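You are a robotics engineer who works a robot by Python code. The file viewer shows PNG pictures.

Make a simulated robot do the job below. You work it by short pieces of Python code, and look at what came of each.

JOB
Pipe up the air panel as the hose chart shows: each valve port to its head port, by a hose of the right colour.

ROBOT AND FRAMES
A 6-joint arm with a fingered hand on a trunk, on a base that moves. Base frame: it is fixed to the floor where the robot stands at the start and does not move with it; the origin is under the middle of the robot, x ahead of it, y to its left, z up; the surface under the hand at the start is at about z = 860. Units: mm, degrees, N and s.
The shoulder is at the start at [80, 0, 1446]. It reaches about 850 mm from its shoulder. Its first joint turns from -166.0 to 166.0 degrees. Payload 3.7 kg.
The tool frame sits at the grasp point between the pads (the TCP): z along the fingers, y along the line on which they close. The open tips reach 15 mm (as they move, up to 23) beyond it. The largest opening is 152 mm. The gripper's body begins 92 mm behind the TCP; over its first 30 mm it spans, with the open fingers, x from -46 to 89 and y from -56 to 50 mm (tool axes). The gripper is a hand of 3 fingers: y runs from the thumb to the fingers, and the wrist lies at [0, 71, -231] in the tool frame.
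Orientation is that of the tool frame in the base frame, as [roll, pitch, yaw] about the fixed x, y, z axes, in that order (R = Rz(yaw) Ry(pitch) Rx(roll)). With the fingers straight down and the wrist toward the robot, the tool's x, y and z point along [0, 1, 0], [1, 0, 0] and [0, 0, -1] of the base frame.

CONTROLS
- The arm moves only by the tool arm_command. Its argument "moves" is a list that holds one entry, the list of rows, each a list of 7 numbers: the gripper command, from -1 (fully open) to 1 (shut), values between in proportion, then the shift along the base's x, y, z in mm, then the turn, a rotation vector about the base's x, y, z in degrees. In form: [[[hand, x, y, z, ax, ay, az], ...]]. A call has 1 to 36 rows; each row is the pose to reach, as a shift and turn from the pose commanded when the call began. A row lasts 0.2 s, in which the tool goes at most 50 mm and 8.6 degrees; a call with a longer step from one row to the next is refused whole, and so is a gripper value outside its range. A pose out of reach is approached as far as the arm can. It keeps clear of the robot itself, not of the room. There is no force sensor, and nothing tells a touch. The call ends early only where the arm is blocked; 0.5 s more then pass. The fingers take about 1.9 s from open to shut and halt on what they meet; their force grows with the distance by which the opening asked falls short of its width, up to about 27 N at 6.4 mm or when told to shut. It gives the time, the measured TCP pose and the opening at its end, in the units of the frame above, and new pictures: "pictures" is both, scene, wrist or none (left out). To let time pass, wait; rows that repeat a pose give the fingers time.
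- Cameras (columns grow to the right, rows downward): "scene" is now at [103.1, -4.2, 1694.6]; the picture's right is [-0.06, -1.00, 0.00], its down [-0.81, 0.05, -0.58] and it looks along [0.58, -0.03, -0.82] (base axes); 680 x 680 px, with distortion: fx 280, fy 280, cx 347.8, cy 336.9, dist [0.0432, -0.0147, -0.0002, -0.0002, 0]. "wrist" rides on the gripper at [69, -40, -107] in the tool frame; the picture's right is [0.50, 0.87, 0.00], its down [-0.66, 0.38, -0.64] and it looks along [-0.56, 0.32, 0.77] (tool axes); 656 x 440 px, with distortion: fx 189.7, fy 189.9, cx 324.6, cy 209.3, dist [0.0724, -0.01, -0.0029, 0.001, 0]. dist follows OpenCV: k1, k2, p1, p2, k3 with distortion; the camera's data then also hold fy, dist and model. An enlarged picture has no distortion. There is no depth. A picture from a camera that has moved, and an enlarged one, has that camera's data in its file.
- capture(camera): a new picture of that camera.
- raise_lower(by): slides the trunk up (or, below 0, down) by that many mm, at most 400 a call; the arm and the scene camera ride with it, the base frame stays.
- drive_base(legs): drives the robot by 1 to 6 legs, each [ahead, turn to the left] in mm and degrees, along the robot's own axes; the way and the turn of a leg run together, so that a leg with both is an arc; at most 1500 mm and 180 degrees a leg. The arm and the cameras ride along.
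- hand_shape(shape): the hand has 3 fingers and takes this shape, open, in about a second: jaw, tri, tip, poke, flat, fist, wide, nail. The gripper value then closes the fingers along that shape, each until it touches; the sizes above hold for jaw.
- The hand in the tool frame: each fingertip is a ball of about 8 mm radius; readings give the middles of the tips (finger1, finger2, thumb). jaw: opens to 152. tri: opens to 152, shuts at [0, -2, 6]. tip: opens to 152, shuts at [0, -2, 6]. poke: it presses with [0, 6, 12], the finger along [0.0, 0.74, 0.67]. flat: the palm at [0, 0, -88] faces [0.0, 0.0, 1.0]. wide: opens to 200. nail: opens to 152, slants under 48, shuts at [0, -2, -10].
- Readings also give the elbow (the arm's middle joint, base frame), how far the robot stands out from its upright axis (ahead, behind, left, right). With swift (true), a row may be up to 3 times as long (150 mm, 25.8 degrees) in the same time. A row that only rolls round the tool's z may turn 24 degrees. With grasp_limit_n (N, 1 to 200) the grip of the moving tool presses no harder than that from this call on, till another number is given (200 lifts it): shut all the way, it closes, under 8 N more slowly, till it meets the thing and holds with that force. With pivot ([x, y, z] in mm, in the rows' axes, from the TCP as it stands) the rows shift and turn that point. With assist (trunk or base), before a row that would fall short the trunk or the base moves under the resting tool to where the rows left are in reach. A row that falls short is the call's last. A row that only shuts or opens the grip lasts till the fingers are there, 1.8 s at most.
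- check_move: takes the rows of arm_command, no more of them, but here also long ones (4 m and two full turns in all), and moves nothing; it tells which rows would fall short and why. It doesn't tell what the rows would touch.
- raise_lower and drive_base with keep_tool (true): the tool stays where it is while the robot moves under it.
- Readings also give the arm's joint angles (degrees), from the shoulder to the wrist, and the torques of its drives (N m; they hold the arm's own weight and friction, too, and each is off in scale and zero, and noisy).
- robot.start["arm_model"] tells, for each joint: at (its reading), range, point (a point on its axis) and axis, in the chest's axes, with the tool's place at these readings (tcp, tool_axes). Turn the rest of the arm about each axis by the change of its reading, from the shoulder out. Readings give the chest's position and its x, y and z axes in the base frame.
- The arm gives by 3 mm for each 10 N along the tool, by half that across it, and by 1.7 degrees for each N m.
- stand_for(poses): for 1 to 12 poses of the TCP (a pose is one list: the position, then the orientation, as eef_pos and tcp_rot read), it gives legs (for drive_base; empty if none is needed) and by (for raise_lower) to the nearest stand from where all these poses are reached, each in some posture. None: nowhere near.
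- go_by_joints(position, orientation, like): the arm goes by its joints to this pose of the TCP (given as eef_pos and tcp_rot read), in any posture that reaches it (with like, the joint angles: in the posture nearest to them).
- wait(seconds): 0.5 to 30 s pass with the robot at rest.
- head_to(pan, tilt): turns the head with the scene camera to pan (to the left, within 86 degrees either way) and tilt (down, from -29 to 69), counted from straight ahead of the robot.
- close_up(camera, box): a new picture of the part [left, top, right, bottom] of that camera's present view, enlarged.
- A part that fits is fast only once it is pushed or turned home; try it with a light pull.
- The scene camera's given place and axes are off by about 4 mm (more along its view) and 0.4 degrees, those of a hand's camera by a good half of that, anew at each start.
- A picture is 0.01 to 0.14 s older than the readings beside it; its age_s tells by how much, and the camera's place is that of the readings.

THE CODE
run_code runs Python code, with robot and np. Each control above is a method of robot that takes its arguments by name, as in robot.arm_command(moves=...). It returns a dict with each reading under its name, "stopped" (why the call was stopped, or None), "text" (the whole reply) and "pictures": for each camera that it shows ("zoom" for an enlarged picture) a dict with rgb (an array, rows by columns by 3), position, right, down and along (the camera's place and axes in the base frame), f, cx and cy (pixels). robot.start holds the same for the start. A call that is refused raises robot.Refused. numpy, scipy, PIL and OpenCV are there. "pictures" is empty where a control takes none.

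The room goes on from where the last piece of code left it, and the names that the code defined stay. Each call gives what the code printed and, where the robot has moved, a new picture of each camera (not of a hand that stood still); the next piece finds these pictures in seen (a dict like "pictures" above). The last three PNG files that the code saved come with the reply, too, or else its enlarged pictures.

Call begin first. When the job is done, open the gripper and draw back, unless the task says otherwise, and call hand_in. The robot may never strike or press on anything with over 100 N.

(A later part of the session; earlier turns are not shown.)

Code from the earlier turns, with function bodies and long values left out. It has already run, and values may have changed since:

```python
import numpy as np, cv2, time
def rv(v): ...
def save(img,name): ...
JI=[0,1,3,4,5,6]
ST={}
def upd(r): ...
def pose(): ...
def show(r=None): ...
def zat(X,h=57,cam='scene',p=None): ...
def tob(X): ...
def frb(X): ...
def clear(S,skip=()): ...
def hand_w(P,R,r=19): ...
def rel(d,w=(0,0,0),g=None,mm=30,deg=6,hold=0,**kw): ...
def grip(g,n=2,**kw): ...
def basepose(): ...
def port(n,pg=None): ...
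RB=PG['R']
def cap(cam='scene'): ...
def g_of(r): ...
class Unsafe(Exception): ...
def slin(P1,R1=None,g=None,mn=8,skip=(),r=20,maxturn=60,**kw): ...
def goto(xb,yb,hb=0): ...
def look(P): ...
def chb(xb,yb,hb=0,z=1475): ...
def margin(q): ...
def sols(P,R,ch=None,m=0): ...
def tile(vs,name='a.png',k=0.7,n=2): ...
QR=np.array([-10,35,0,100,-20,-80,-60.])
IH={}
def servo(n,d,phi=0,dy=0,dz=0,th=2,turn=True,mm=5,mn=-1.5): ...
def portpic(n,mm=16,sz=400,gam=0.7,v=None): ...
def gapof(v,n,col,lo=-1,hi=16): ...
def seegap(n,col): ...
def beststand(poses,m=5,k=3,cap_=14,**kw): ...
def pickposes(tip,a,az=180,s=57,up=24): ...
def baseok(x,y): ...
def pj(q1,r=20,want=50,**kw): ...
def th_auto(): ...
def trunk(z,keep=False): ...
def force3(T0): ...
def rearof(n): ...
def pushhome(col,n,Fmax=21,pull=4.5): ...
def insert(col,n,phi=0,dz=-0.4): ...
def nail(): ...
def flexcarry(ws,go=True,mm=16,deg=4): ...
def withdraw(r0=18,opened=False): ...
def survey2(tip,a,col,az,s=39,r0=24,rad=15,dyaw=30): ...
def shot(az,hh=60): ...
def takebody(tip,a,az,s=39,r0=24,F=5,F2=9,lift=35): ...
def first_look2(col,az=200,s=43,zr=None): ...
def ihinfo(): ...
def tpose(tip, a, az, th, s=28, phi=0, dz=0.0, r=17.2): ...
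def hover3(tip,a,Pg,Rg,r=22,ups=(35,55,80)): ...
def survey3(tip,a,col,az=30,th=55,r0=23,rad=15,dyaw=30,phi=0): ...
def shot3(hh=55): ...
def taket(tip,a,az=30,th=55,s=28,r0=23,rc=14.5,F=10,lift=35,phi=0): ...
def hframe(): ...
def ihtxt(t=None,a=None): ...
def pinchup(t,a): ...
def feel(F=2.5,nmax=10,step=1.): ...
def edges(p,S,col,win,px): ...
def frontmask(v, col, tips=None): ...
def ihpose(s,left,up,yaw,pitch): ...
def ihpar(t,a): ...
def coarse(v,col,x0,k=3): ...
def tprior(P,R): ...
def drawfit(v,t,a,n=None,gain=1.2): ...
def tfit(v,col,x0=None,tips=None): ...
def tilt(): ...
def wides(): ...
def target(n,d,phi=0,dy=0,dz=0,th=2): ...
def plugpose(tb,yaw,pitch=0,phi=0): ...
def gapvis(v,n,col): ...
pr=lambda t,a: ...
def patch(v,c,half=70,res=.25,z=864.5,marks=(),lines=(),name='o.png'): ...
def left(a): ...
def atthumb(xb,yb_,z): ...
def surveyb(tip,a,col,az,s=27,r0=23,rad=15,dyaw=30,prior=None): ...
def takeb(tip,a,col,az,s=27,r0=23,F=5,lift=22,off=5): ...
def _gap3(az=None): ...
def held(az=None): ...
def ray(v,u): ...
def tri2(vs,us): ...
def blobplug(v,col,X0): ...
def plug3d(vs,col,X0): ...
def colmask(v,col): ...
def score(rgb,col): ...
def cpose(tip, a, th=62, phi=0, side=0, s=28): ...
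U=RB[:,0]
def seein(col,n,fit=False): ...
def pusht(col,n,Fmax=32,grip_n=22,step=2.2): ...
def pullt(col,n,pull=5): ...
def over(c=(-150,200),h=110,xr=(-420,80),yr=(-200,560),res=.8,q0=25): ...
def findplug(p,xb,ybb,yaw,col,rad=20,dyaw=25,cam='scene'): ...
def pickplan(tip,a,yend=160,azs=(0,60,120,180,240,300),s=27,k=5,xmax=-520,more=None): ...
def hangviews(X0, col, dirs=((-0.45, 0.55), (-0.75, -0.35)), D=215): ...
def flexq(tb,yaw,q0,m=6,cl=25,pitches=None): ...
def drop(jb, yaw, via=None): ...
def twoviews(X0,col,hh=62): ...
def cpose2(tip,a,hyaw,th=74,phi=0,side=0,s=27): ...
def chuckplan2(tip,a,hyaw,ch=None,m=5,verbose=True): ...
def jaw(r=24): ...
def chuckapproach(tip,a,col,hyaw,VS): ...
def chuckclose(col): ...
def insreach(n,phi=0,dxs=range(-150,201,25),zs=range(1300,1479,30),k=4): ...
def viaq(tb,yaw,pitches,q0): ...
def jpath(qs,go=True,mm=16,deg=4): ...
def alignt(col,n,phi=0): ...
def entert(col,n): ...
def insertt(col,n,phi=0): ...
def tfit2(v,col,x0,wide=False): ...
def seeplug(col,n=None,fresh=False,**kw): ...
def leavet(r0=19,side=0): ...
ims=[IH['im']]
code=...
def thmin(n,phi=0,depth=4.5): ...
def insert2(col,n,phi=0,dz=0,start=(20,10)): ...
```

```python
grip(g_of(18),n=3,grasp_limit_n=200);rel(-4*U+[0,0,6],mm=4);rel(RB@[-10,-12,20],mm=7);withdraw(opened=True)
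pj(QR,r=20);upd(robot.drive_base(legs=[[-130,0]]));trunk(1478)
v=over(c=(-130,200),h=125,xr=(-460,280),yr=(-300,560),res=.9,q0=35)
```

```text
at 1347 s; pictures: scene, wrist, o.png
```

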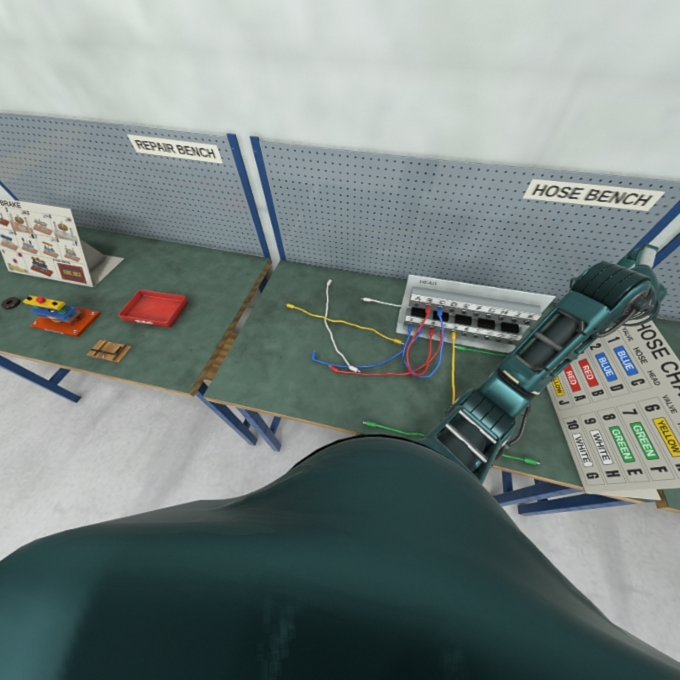

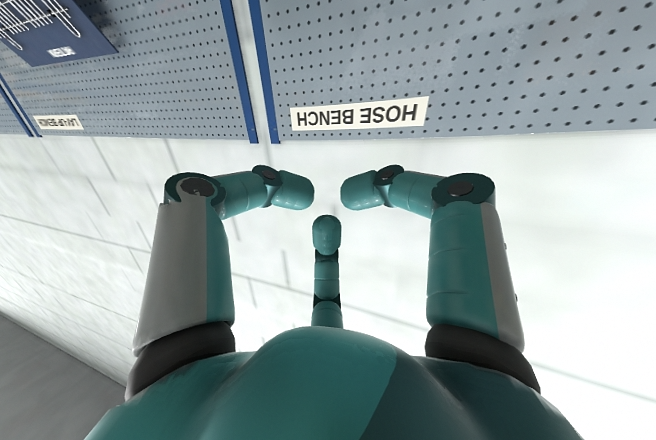

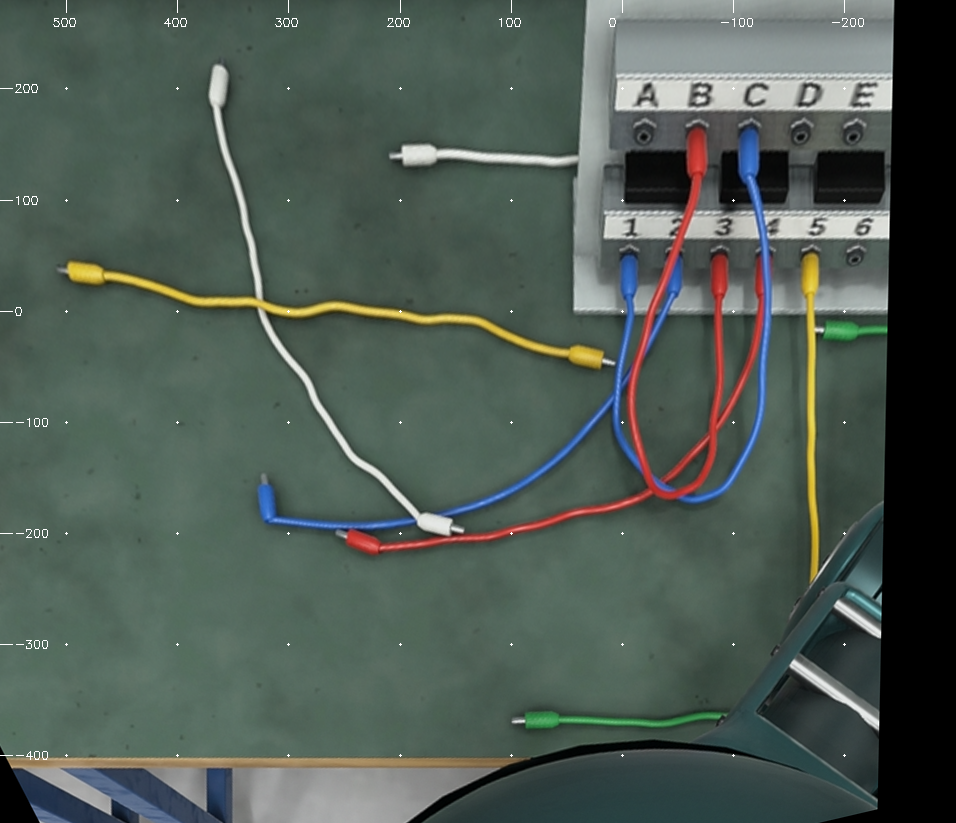

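```python
tip,a=findplug(cap('scene'),-170,320,3,'blue');pickplan(tip,a,azs=(60,300,180),yend=140)
```

```text
blue [-145.08  322.13  867.  ] 6 0.77
(300, (-760, 122, 1410, 12), [-20, 34, 50, 15, -47, 157], 23)
(300, (-730, 122, 1478, 14), [-21, 33, 36, 19, -32, 152], 18)
(60, (-520, 2, 1478, 14), [-41, 31, 41, 36, -91, 60], -74)
(60, (-520, -78, 1410, 14), [-48, 41, 37, 38, -92, 69], -65)
at 1347 s; pictures: 2225_zoom.png
```

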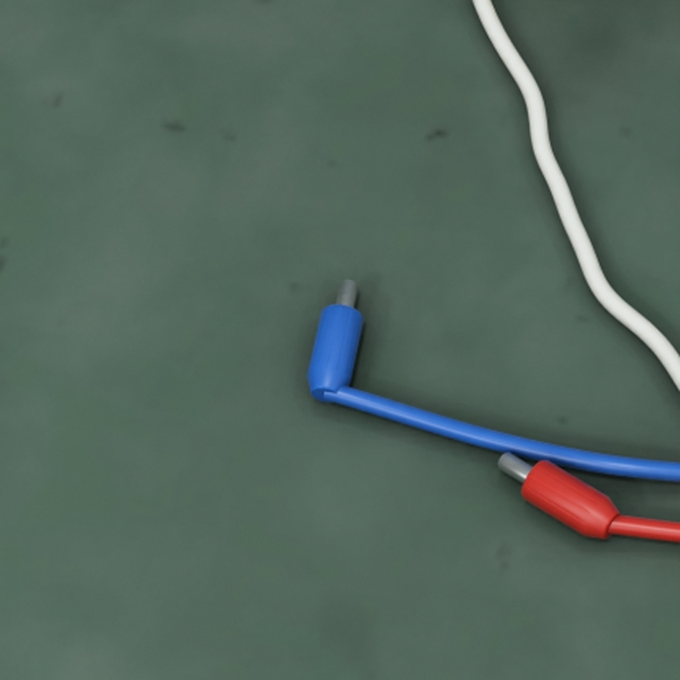

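```python
code='''
def linereach(ps,dxs=range(-150,251,15),zs=(1380,1410,1440,1478),k=3):
    x,y,hd=basepose();o=[];z0=ST['chest position'][2]
    for dx in dxs:
        if not baseok(x+dx,y): continue
        for z in zs:
            ch=chb(x+dx,y+dx*np.sin(np.radians(hd)),hd,z);s=[sols(P,R,ch,3) for P,R in ps]
            if all(s): m=min(margin(q[0]) for q in s);o.append((round(-min(m,16)+abs(dx)/25+abs(z-z0)/60,1),dx,z,round(m),[q[0][JI].round().tolist() for q in s]))
    o.sort()
    for r in o[:k]: print(r)
    return o
def fwd(d,keep=False):
    if abs(d)<3: return
    x,y,h=basepose()
    if not baseok(x+d,y): raise Unsafe('base')
    r=upd(robot.drive_base(legs=[[float(d),0]],keep_tool=keep));print('base',np.round(basepose(),1),r['stopped'])
'''
open('lib69.py','w').write(code);exec(code)
o=linereach(pickposes(tip,a,300,s=25,up=40))
pj(QR,r=23);fwd(o[0][1]);trunk(o[0][2]);nail()
tip,a=surveyb(tip,a,'blue',300,s=25)
```

```text
(np.float64(-5.3), 0, 1440, 6, [[-27.0, 45.0, 21.0, 14.0, -27.0, 160.0], [-27.0, 38.0, 46.0, 9.0, -44.0, 166.0]])
(np.float64(-4.2), -15, 1410, 6, [[-26.0, 44.0, 31.0, 11.0, -36.0, 163.0], [-26.0, 40.0, 48.0, 9.0, -49.0, 166.0]])
(np.float64(-3.3), -30, 1380, 6, [[-26.0, 45.0, 35.0, 11.0, -42.0, 163.0], [-26.0, 43.0, 50.0, 9.0, -53.0, 166.0]])
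Traceback (most recent call last):
  File "code205", line 21, in <module>
    tip,a=surveyb(tip,a,'blue',300,s=25)
          ~~~~~~~^^^^^^^^^^^^^^^^^^^^^^^
  File "code55", line 4, in bestq
    if not s: raise Unsafe(f'no ik {aik(P,R)}')
              ^^^^^^^^^^^^^^^^^^^^^^^^^^^^^^^^^
Unsafe: no ik []
at 1352 s; pictures: scene, wrist
```

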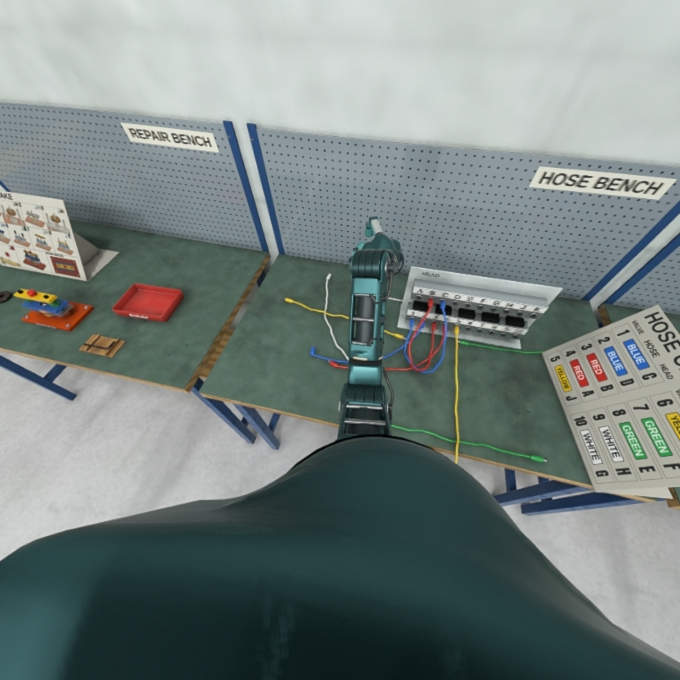

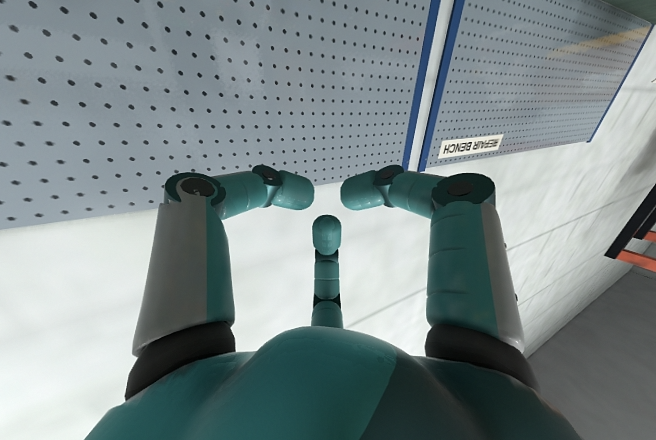

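```python
for s in beststand(pickposes(tip,a,300,s=25,up=40),m=4,k=3,cap_=20,xs=range(-800,-600,20),ys=range(60,300,20),zs=(1410,1478)): print(s)
goto(-720,175,0);trunk(1440)
tip,a=surveyb(tip,a,'blue',300,s=25)
```

```text
(-720, 180, 1478, 21, 0, [[-14, 26, 50, 22, -40, 145], [-14, 23, 64, 18, -50, 151]])
(-780, 180, 1410, 21, 0, [[-12, 36, 48, 21, -48, 147], [-12, 34, 59, 18, -57, 151]])
(-740, 200, 1410, 20, 0, [[-11, 25, 66, 19, -56, 149], [-11, 25, 75, 18, -64, 152]])
base [-720.53  168.4    -0.04]
grasp q [-15.  24.   0.  62.  18. -49. 151.]
plug [690.08 268.48 867.39] b [-148.63  320.19  867.39] yaw -1.3 [(25, 70, 111)] 0.76
at 1370 s; pictures: scene, wrist, o.png
```

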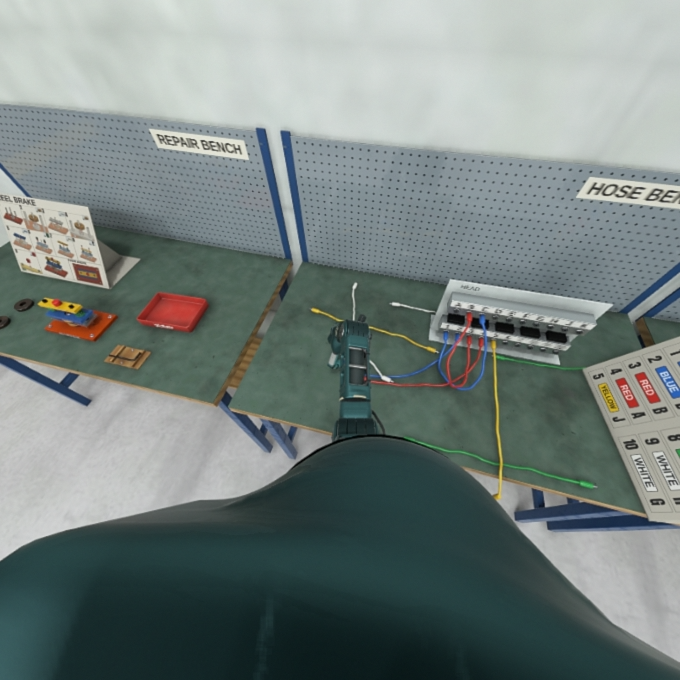

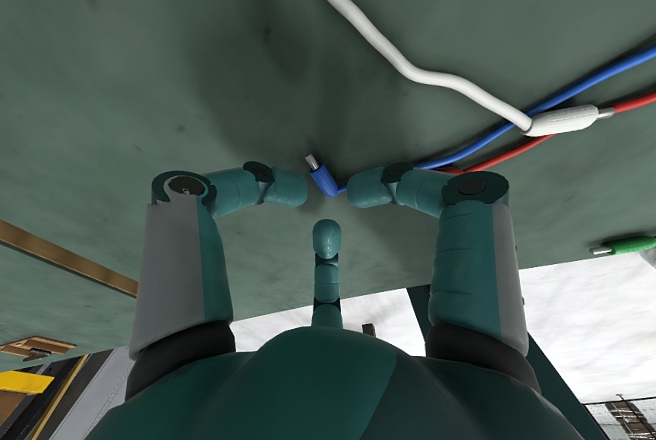

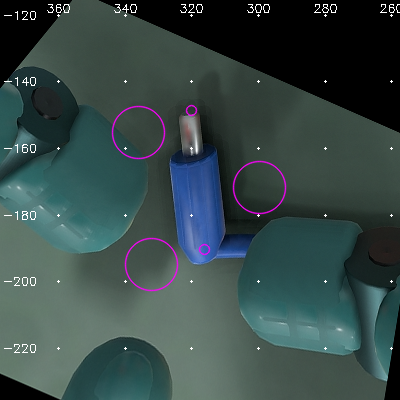

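```python
takeb(tip,a,'blue',300,s=25,lift=30)
flexcarry([([-165,335,930],50),([-200,320,1020],85),([-300,250,1010],115)])
p=look(frb([-150,150,900]));v=zat(frb([-200,130,900]),100,p=p);save(v['rgb'],'b.png')
```

```text
touch [(871.5, 0.2), (869.2, 0.2), (869.3, 0.9), (869.3, 0.6), (868.3, 2.7)]
shut [[16.9, 9.4, -9.7], [-15.2, 9.7, -10.2], [0.4, -15.6, -10.6]] 18.4
lifted [[14.9, 9.5, -10.3], [-14.7, 8.2, -11.3], [-0.1, -15.6, -11.5]] 18.7
  via ([-165, 335, 930], 50) pitch 0 roll 0 [-10.  27.   0.  70.  38. -83. 110.]
  via ([-200, 320, 1020], 85) pitch 15 roll -15 [  -2.   20.    0.   95.   53. -107.   81.]
  via ([-300, 250, 1010], 115) pitch -30 roll -45 [  -9.  -10.    0.  132.   11. -105.   29.]
  clear 28.9 32.6 yaw change 109
at 1390 s; pictures: scene, wrist, a.png, b.png
```

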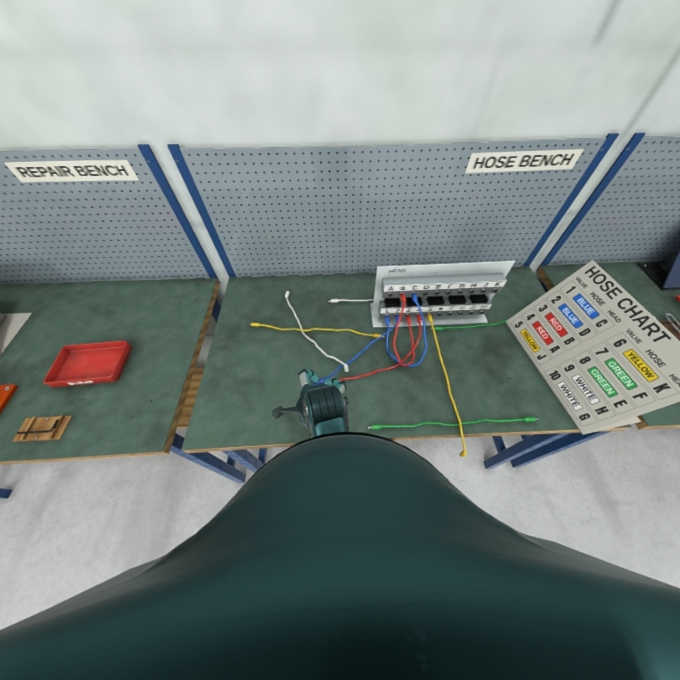

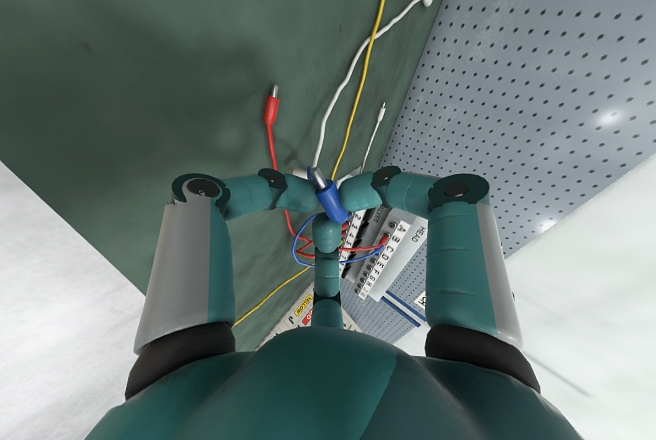

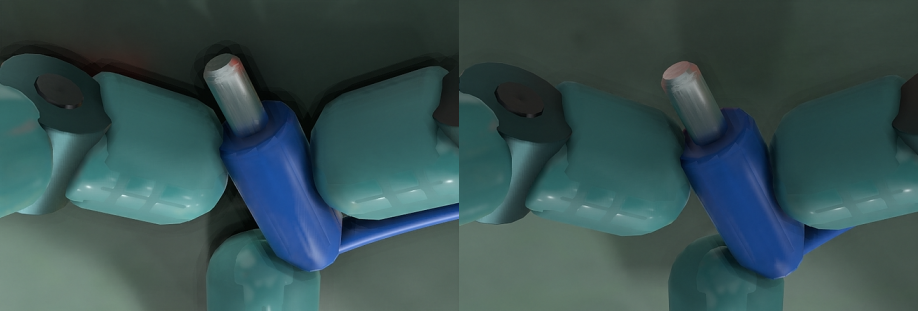

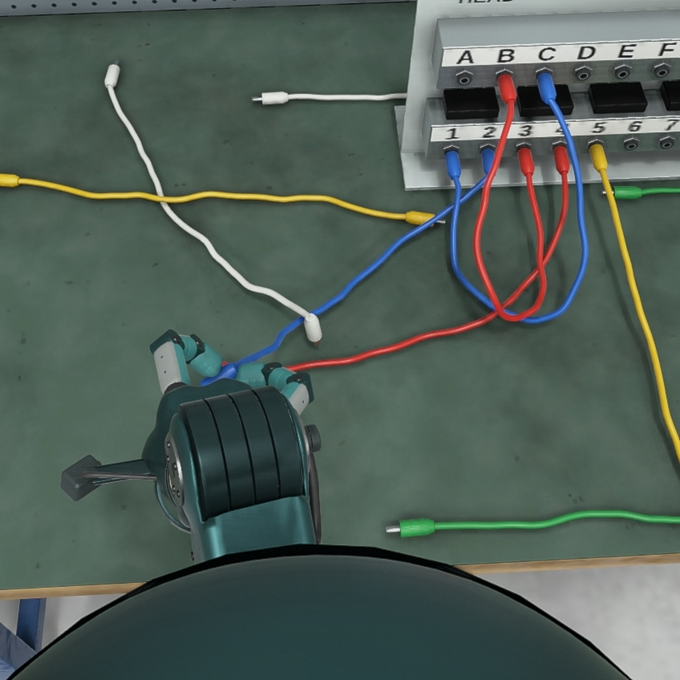

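```python
trunk(1478,keep=True);fwd(-50,keep=True)
flexcarry([([-320,240,915],120),([-400,160,910],140)])
p=look(frb([-150,100,900]));v=zat(frb([-200,100,900]),100,p=p);save(v['rgb'],'b.png')
```

```text
base [-769.6  172.1   -0.1] None
  via ([-320, 240, 915], 120) pitch 0 roll -30 [   8.    8.    0.   85.   32. -108.   19.]
  via ([-400, 160, 910], 140) pitch -45 roll 0 [ -17.   -8.    0.  105.  -18. -107.   30.]
  clear 127.0 14.2 yaw change 25
at 1401 s; pictures: scene, wrist, b.png
```

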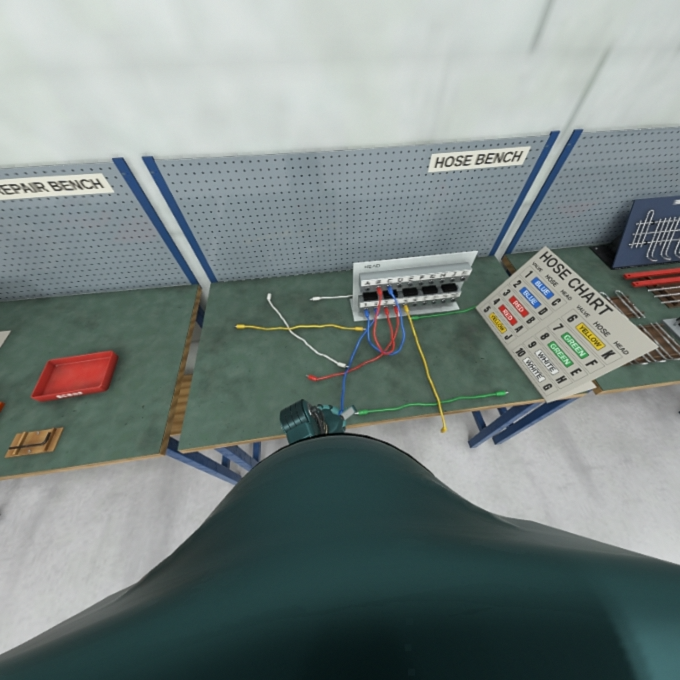

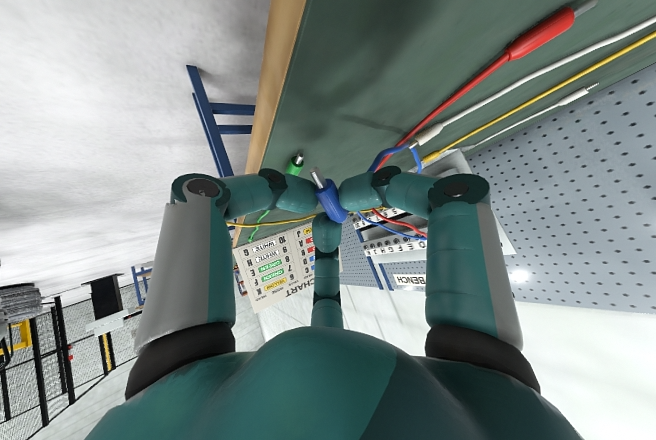

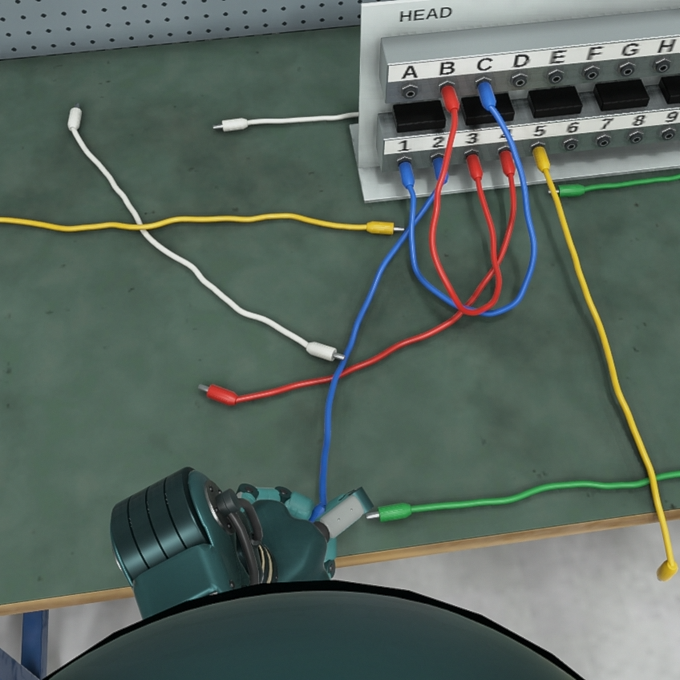

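```python
drop([-424,30],168,via=[([-430,100,925],150)])
X0=frb([-440,30,830]);VS=twoviews(X0,'blue');tip,a=plug3d(VS,'blue',X0)
```

```text
drop [-15, 0, 0]
  via ([-430, 100, 925], 150) pitch -45 roll 0 [  -0.  -18.    0.  116.  -21. -100.    5.]
  pose [  23.   -3.    0.  100.  -24. -112.  -45.]
  clear 51.6 48.4 yaw change 28
plug [-432.38   33.68  814.29] yaw -52 pitch -89 rear [-432.8    34.23  856.29] [(6, 36, 94), (22, 46, 97)]
at 1414 s; pictures: scene, wrist, b.png
```

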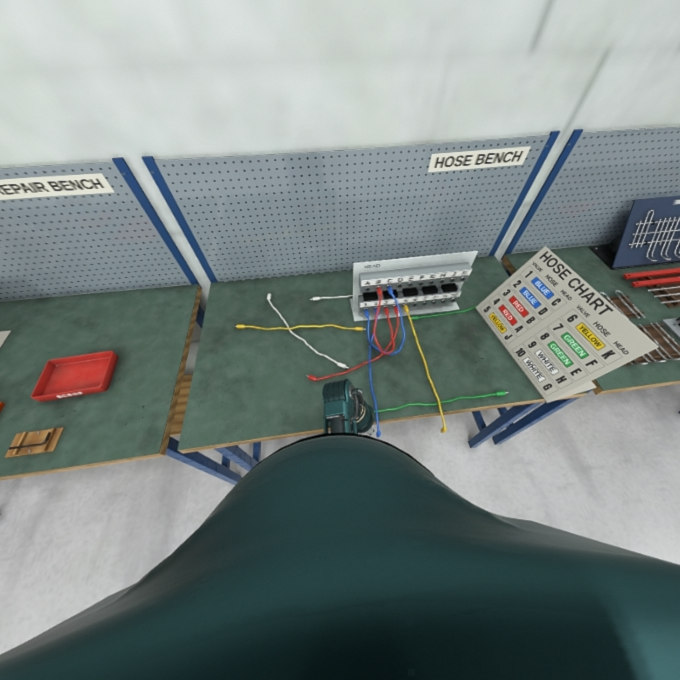

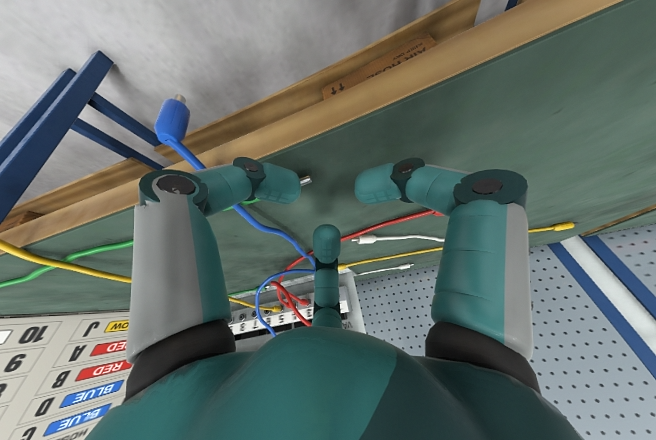

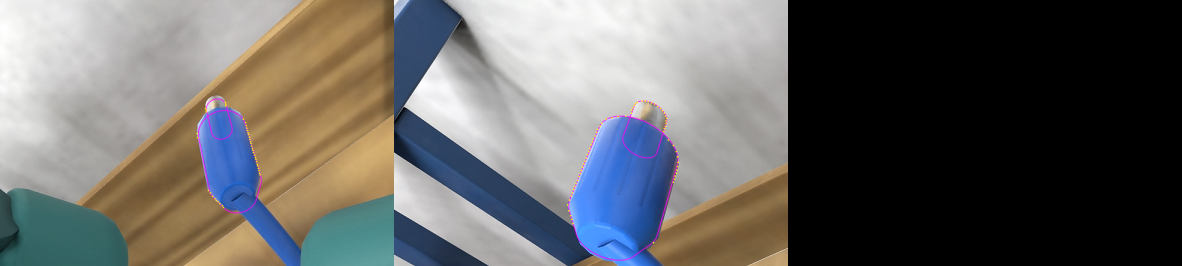

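```python
def nomchuck(col=None):
    IH.clear();IH.update(az=30,th=82,mode='tilt',col=col,up0=6.2);IH['t'],IH['a']=ihpose(29,0,6.1,0,-2)
pj(QR,r=28);jaw();nomchuck('blue');o=insreach('D')
tip,a=chuckapproach(tip,a,'blue',0,VS)
```

```text
(np.float64(-11.0), 25, 1300, 19, [44.0, 39.0, 71.0, 65.0, -90.0, 1.0], [39.0, 52.0, 40.0, 65.0, -78.0, -13.0])
(-10.2, 50, 1330, 23, [46.0, 34.0, 73.0, 66.0, -91.0, -2.0], [40.0, 47.0, 45.0, 66.0, -79.0, -14.0])
(-9.2, 50, 1300, 22, [46.0, 36.0, 77.0, 66.0, -93.0, 3.0], [40.0, 46.0, 52.0, 65.0, -82.0, -7.0])
(-8.7, 75, 1360, 23, [48.0, 30.0, 74.0, 66.0, -92.0, -6.0], [42.0, 42.0, 47.0, 66.0, -80.0, -16.0])
chuck (0.0, 74, 0, 0, array([  26.,  -19.,   98.,  -29.,  -34., -124.]))
hover fit [-0.2  2.1  1.8] [(17, 70, 93)]
in fingers s 30.1 left 0.2 up 5.7 yaw -1.1 pitch 1.9 [(22, 69, 97)] off [-1.1 -0.8  1.6]
at 1431 s; pictures: scene, wrist, a.png
```

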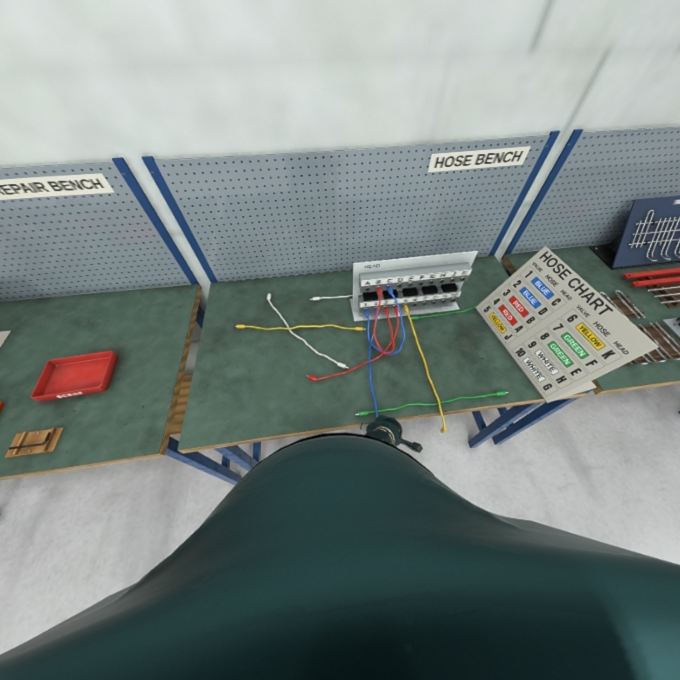

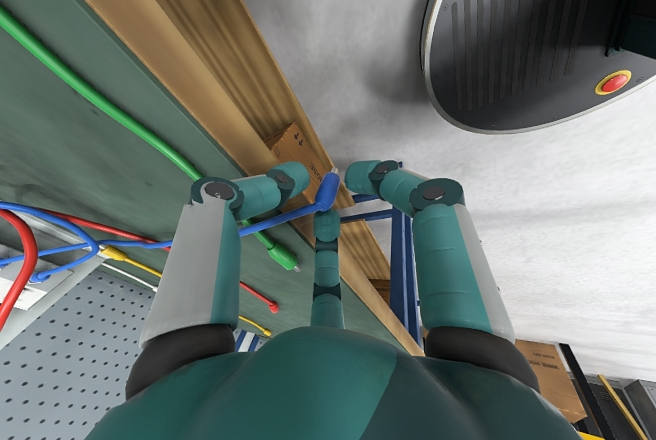

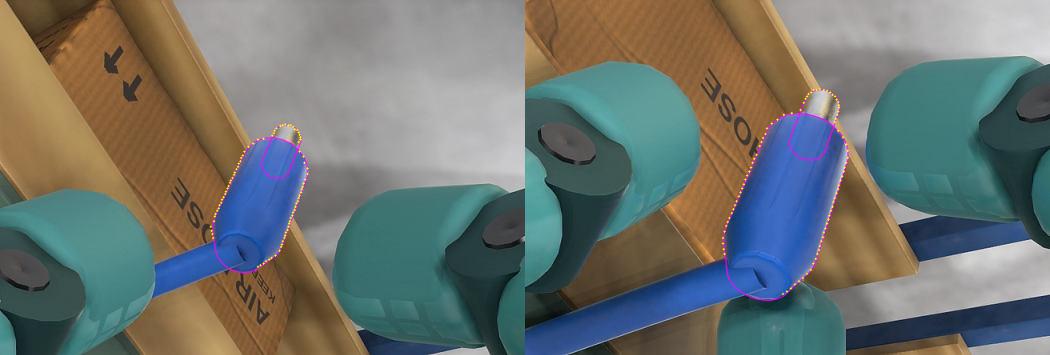

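```python
code='''
def chuckclose(col):
    d=IH['off']
    if np.linalg.norm(d)>9: raise Unsafe('off centre')
    rel(d,mm=3,hold=1);grip(1,n=2,grasp_limit_n=4);r=grip(1,n=3,grasp_limit_n=14);print(r['fingertips'],r['grip_width'])
    if not 9<r['grip_width']<16: raise Unsafe('chuck width')
    IH.update(th=82,up0=6.2);IH['t'],IH['a']=ihpose(29,0,6.1,0,-1)
    P,R=pose();slin(P+RB@[6,0,70],R,r=14,mn=1,mm=8,hold=1);seeplug(col,fresh=True);save(IH['im'],'b.png')
def swing(frm,n,go=True):
    IH['from']=frm;q0=np.array(ST['joint angles'],float);qs=[];y0=tob(pose()[0])[0][1];yn=tob(port(n))[0][1]
    for tb,yw,pt in (([-395,y0+15,935],125,(-55,-65,-45)),([-330,y0+35,1005],85,(-25,-35,-15,-45)),([-250,(y0+yn)/2+25,1065],45,(0,-15,15,-30))):
        q0,p_,f_=viaq(tb,yw,pt,q0);qs.append(q0);print(q0.round(),p_,f_)
    jpath(qs,go=go)
def toport(col,n,phi=0):
    o=insreach(n,phi,k=1);fwd(o[0][1],keep=True);trunk(o[0][2],keep=True);yn=tob(port(n))[0][1]
    flexcarry([([-150,yn+10,1088],12),target(n,48,phi,dz=20,th=0)]);seeplug(col,n,fresh=True);save(IH['im'],'b.png')
'''
open('lib70.py','w').write(code);exec(code)
chuckclose('blue');swing('2','D');toport('blue','D')
```

```text
[[12.1, 7.2, 6.0], [-10.4, 5.5, 5.0], [-0.7, -11.6, 6.0]] 9.2
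ih s 27.8 left -0.3 up 7.3 yaw -0.5 pitch -3.8(19, 18)
[  28.   26.    0.   69.  -14. -107. -132.] -45 -30
[  45.   31.    0.   56.   27. -105. -124.] -15 -60
[  54.   35.    0.   46.   45. -109.  -79.] 0 -30
clear 5.4 len/az/off [(390, 213, 91), (378, 204, 79), (365, 196, 72), (356, 191, 69), (349, 190, 73), (341, 191, 78), (332, 193, 84), (325, 198, 91), (311, 194, 101), (299, 190, 112), (291, 188, 122), (288, 188, 133)]
Traceback (most recent call last):
  File "code211", line 19, in <module>
    chuckclose('blue');swing('2','D');toport('blue','D')
                       ~~~~~^^^^^^^^^
Unsafe: jpath
at 1436 s; pictures: scene, wrist, b.png
```

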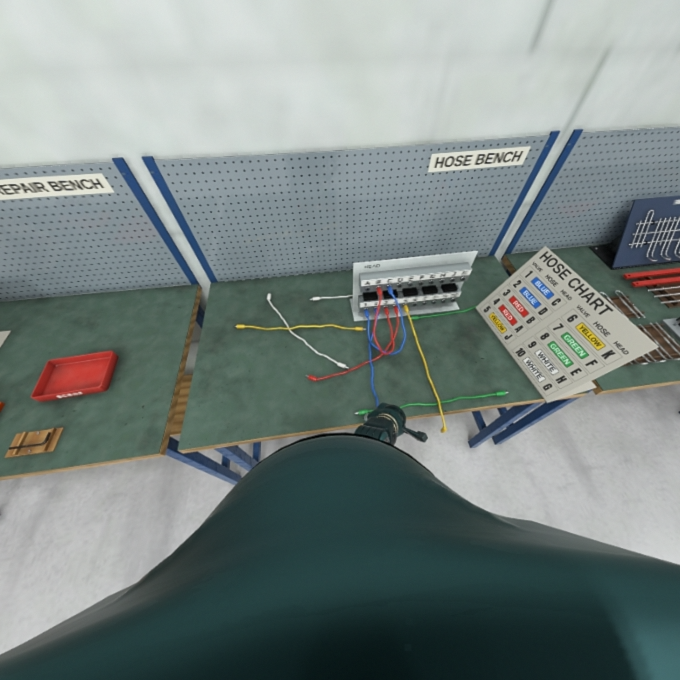

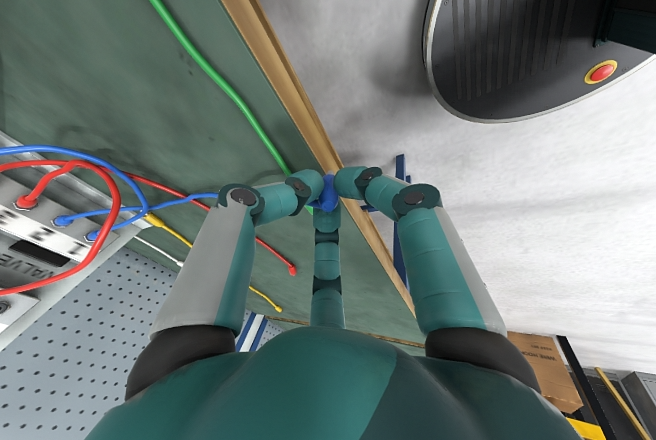

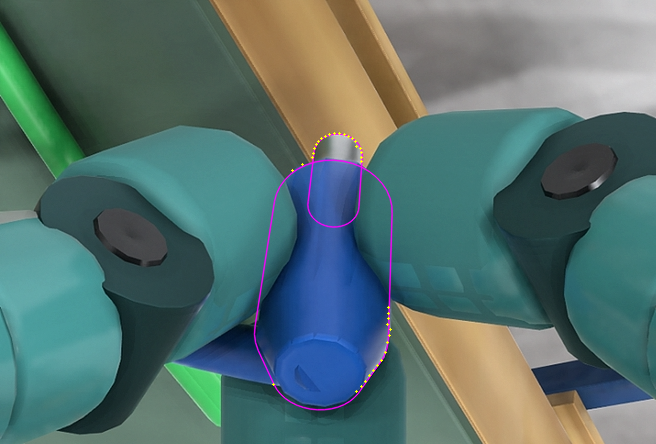

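```python
code='''
def swing(frm,n,go=True):
    IH['from']=frm;q0=np.array(ST['joint angles'],float);qs=[];y0=tob(pose()[0])[0][1];yn=tob(port(n))[0][1]
    for tb,yw,pt in (([-410,y0+5,925],125,(-75,-85,-68)),([-385,y0+20,960],115,(-50,-60,-40)),([-330,y0+35,1010],85,(-25,-35,-15,-45)),([-250,(y0+yn)/2+25,1065],45,(0,-15,15,-30))):
        q0,p_,f_=viaq(tb,yw,pt,q0);qs.append(q0);print(q0.round(),p_,f_)
    jpath(qs,go=go)
'''
open('lib71.py','w').write(code);exec(code)
swing('2','D');toport('blue','D')
```

```text
[  23.    9.    0.  100.  -25. -102. -127.] -68 -30
[  26.   15.    0.   98.  -14. -108. -132.] -60 -45
[  45.   31.    0.   57.   27. -106. -124.] -15 -60
[  54.   35.    0.   46.   45. -109.  -79.] 0 -30
clear 39.8 len/az/off [(396, 215, 99), (389, 207, 92), (383, 201, 87), (379, 195, 85), (374, 197, 85), (369, 199, 86), (365, 201, 87), (362, 203, 87), (350, 202, 84), (341, 199, 84), (333, 198, 86), (326, 199, 91), (312, 194, 101), (300, 190, 112), (292, 188, 122), (288, 188, 133)]
(-10.2, 50, 1330, 20, [46.0, 34.0, 71.0, 67.0, -90.0, -5.0], [40.0, 48.0, 41.0, 68.0, -78.0, -18.0])
base [-736.1  171.9   -0.2] None
  via ([-150, np.float64(-103.99871886960207), 1088], 12) pitch 0 roll 0 [  56.   33.    0.   50.   66. -102.  -33.]
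Traceback (most recent call last):
  File "code212", line 9, in <module>
    swing('2','D');toport('blue','D')
                   ~~~~~~^^^^^^^^^^^^
ValueError: min() iterable argument is empty
at 1450 s; pictures: scene, wrist
```

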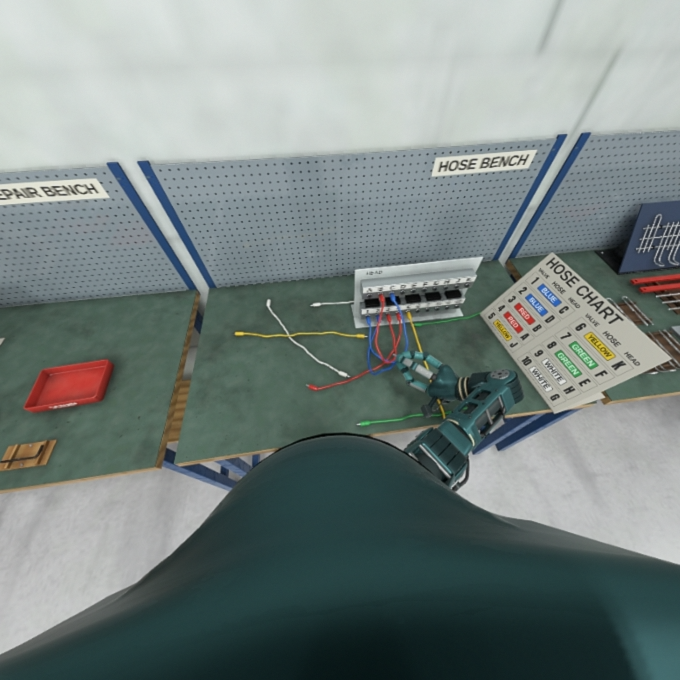

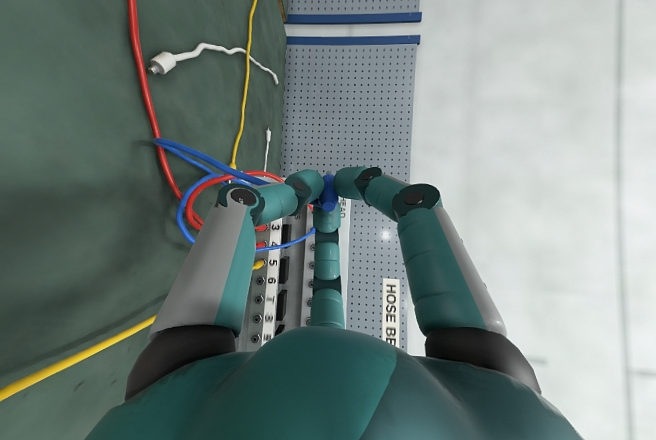

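```python
show();print(ST['chest position'],ST['text'][:600]);o=insreach('D')
```

```text
t 1450.1 pos [521.2, -72.8, 1067.9] rot [94.4, -29.8, 124.3] w 9.0 q [58.4, 29.9, 0.0, 56.8, 45.5, -115.4, -77.6] stop None
[91.1, 193.1, 1471.6] t: 1450.1
eef_pos: [521.2, -72.8, 1067.9]
tcp_rot: [94.4, -29.8, 124.3]
grip_width: 9.0
shape: jaw
fingertips: [[12.1, 7.2, 6.0], [-10.4, 5.5, 5.0], [-0.7, -11.6, 6.0]]
joint angles: [58.4, 29.9, 0.0, 56.8, 45.5, -115.4, -77.6]
joint torques: [-0.93, 12.12, -0.97, 3.79, 0.95, -0.28, 0.02]
elbow: [252.0, 2.6, 1196.2]
out of reach, approached as far as the arm can: row 1
trunk travel left (down, up): [-833.0, 7.0]
robot x, y, heading: [88.9, 192.5, -7.2]
stands out: [486.0, 268.0, 304.0, 452.0]
chest position: [91.1, 193.1, 1471.6]
chest axes: [[0.9923, -0.1237, 0.0], [0.1237, 0.9923, 0.0002], [
(-14.3, 0, 1300, 20, [45.0, 38.0, 71.0, 67.0, -90.0, -1.0], [39.0, 51.0, 41.0, 67.0, -79.0, -14.0])
(-12.8, 25, 1330, 23, [47.0, 33.0, 73.0, 67.0, -91.0, -4.0], [41.0, 46.0, 45.0, 67.0, -80.0, -16.0])
(-11.8, 25, 1300, 22, [47.0, 34.0, 77.0, 67.0, -93.0, 1.0], [41.0, 45.0, 53.0, 66.0, -83.0, -9.0])
(-11.3, 50, 1360, 23, [49.0, 29.0, 73.0, 68.0, -92.0, -8.0], [43.0, 41.0, 48.0, 68.0, -81.0, -19.0])
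at 1450 s; pictures: none, as the robot has not moved
```

```python
code='''
def toport(col,n,phi=0):
    yn=tob(port(n))[0][1];flexcarry([([-175,yn+10,1088],8)])
    for k in range(2):
        o=insreach(n,phi,k=1)
        if abs(o[0][1])<20 and abs(o[0][2]-ST['chest position'][2])<25: break
        fwd(o[0][1],keep=True);trunk(o[0][2],keep=True)
    flexcarry([target(n,80,phi,dz=45,th=0),target(n,48,phi,dz=20,th=0)]);seeplug(col,n,fresh=True);save(IH['im'],'b.png')
'''
open('lib72.py','w').write(code);exec(code)
toport('blue','D');show()
```

```text
via ([-175, np.float64(-103.99871886960207), 1088], 8) pitch 15 roll 0 [ 59.  31.   0.  38.  76. -97. -53.]
  clear 157.9 153.0 yaw change -37
(-14.3, 0, 1300, 20, [45.0, 38.0, 71.0, 67.0, -90.0, -1.0], [39.0, 51.0, 41.0, 67.0, -79.0, -14.0])
(-19.9, 0, 1300, 20, [45.0, 38.0, 71.0, 67.0, -90.0, -1.0], [39.0, 51.0, 41.0, 67.0, -79.0, -14.0])
  pose [ 48.  35.   0.  83.  68. -96.   6.]
  pose [ 45.  37.   0.  72.  67. -91.  -1.]
  clear 136.9 65.2 yaw change -8
ih s 28.1 left -0.4 up 7.3 yaw -1.2 pitch -5.9(17, 16) e [-47.1  -0.8  20.5] yaw -0.6 pitch -2.2 cam 16
t 1460.9 pos [706.0, -170.0, 1053.1] rot [98.7, -59.9, 76.0] w 8.9 q [45.0, 37.4, 0.0, 72.0, 66.8, -90.8, -0.2] stop None
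at 1461 s; pictures: scene, wrist, b.png
```

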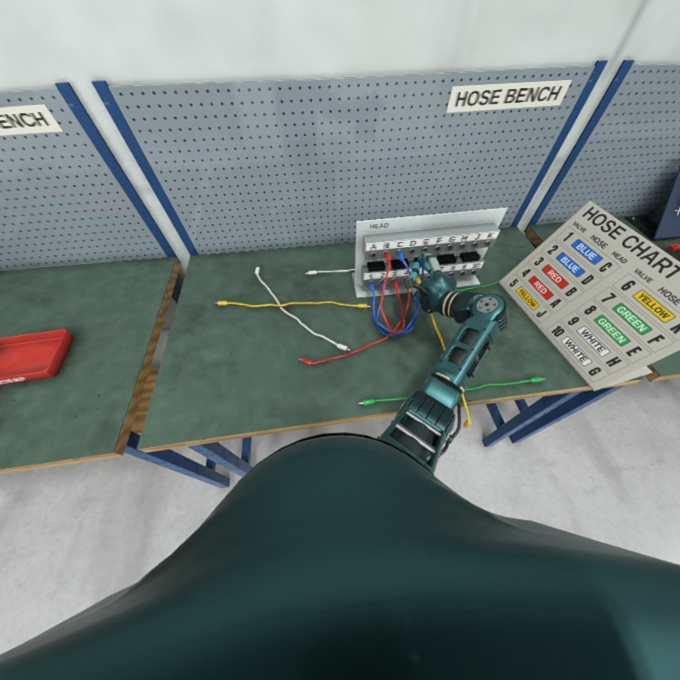

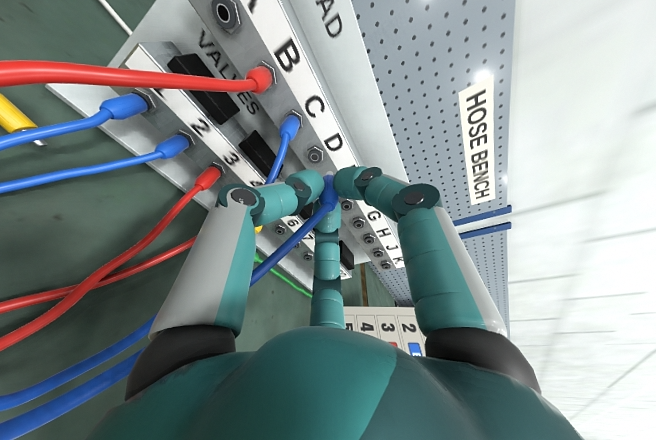

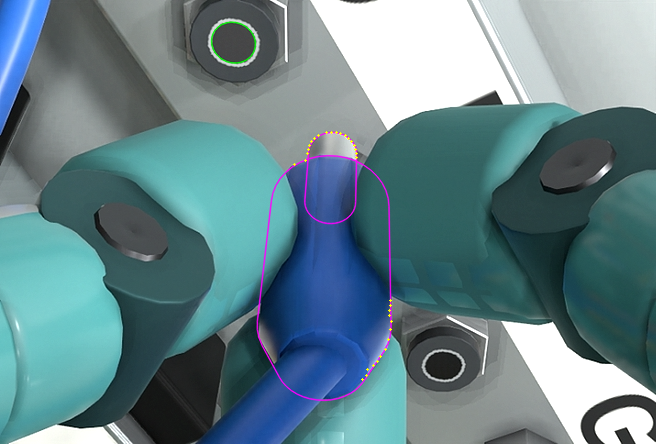

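```python
IH['up0']=7.4
import io,contextlib
def quiet(f,*a,tail=8,**k):
    b=io.StringIO()
    try:
        with contextlib.redirect_stdout(b): return f(*a,**k)
    finally:
        L=b.getvalue().splitlines();print('\n'.join(l[:150] for l in (L if len(L)<=tail+3 else L[2:4]+['...']+L[-tail:])))
ok=quiet(insertt,'blue','D',tail=11)
```

```text
ih s 27.9 left -0.3 up 7.3 yaw -1.3 pitch -6.0(18, 15) e [-14.2  -0.1   1.2] yaw -0.1 pitch 0.2 cam 11
spread [0.2 0.1 0.  0.1 0.1]
...
  e [ 4.9  0.4 -0.2] yp 0.2 0.5 exp 6.8 gap [7.8 8.  8.  7.6 7.8 7.8] F [-4.5 -0.1  0.3] cam 10
  e [ 7.   0.4 -0.1] yp 0.2 0.5 exp 4.7 gap [5.8 6.2 5.9 5.2 6.2 5.5 5.9] F [-5.1 -0.2  0. ] cam 10
  e [ 7.7  0.3 -0. ] yp 0.2 0.5 exp 4.0 gap [5.3 5.8 5.4 5.  5.  5.  5.2] F [-7.5  0.4 -0.2] cam 10
  e [ 8.5  0.6 -0. ] yp 0.2 0.5 exp 3.2 gap [4.1 4.8 4.6 4.2 4.5 4.4] F [-9.6 -0.2 -0. ] cam 9
  e [ 9.5  0.2 -0.1] yp 0.3 0.5 exp 2.2 gap [3.6 4.6 4.3 3.8 4.1 4.1 3.5] F [-12.9   1.    0.3] cam 9
  e [13.3  0.4  0.2] yp 0.3 0.4 exp -1.6 gap [ 0.3  0.2 -0.8  0.2 12.5] F [-10.7   0.2  -1. ] cam 12
  e [13.5  0.4  0.2] yp 0.2 0.4 exp -1.8 gap [ 0.2  0.1 -0.8 -0.6 12.6] F [-10.2  -0.1  -0.7] cam 12
  e [13.6  0.4  0.2] yp 0.2 0.4 exp -1.9 gap [ 0.1 -0.9  0.1 12.4] F [-12.7   0.   -0.6] cam 12
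home
  e [12.3  0.6  0.1] yp 0.2 0.5 exp -0.6 gap [-0.7  0.2  0.  -0.2  0.1 13.2] F [ 7.7 -1.2  0.4] cam 12
SEATED D
at 1481 s; pictures: scene, wrist, a.png
```

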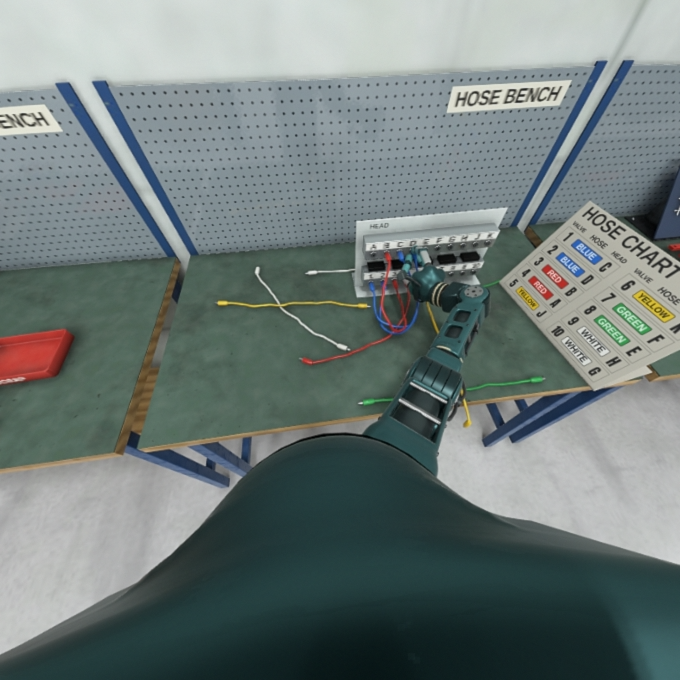

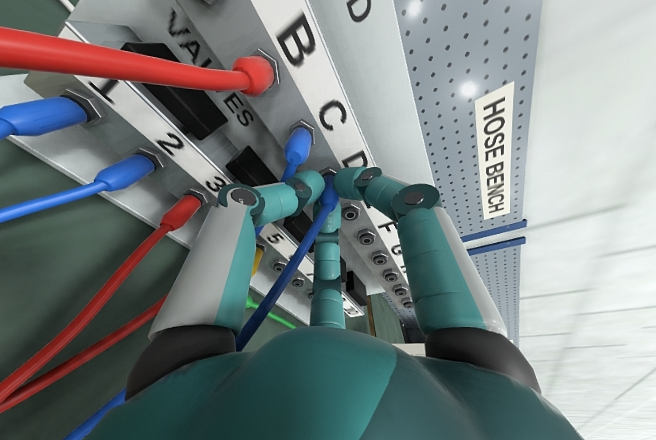

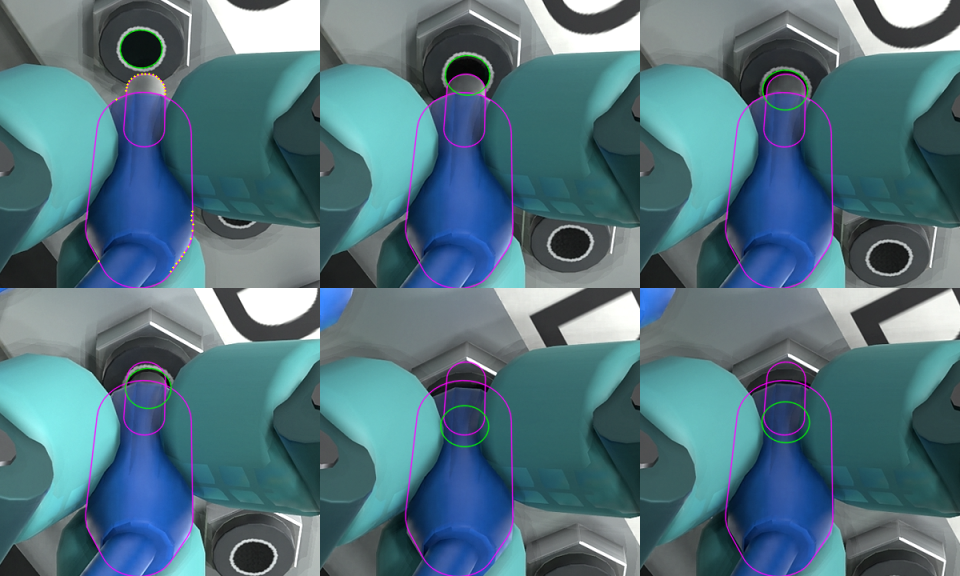

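```python
leavet(side=-4);pj(QR,r=20);trunk(1440)
q=np.array(ST['joint angles']);q[0]=30;pj(q)
p=look(frb([-150,200,870]));tip,a=findplug(p,-200,235,70,'red',rad=30,dyaw=35)
for az in (0,60,120,180,240,300):
    print(az);o=linereach(pickposes(tip,a,az,s=26,up=40),k=1)
```

```text
red [-213.6   247.24  867.  ] 67 0.8
0
60
120
(-16.0, 0, 1440, 17, [[-16.0, 27.0, 56.0, -39.0, -90.0, -79.0], [-16.0, 26.0, 67.0, -40.0, -98.0, -85.0]])
180
(-16.0, 0, 1440, 30, [[-13.0, 13.0, 79.0, -26.0, -60.0, -138.0], [-13.0, 13.0, 88.0, -24.0, -68.0, -142.0]])
240
(-16.0, 0, 1440, 31, [[-1.0, 14.0, 77.0, 26.0, -60.0, 137.0], [-1.0, 14.0, 86.0, 24.0, -68.0, 141.0]])
300
(-16.0, 0, 1440, 16, [[2.0, 26.0, 58.0, 39.0, -92.0, 79.0], [2.0, 25.0, 69.0, 40.0, -99.0, 85.0]])
at 1501 s; pictures: scene, wrist, 2451_zoom.png
```

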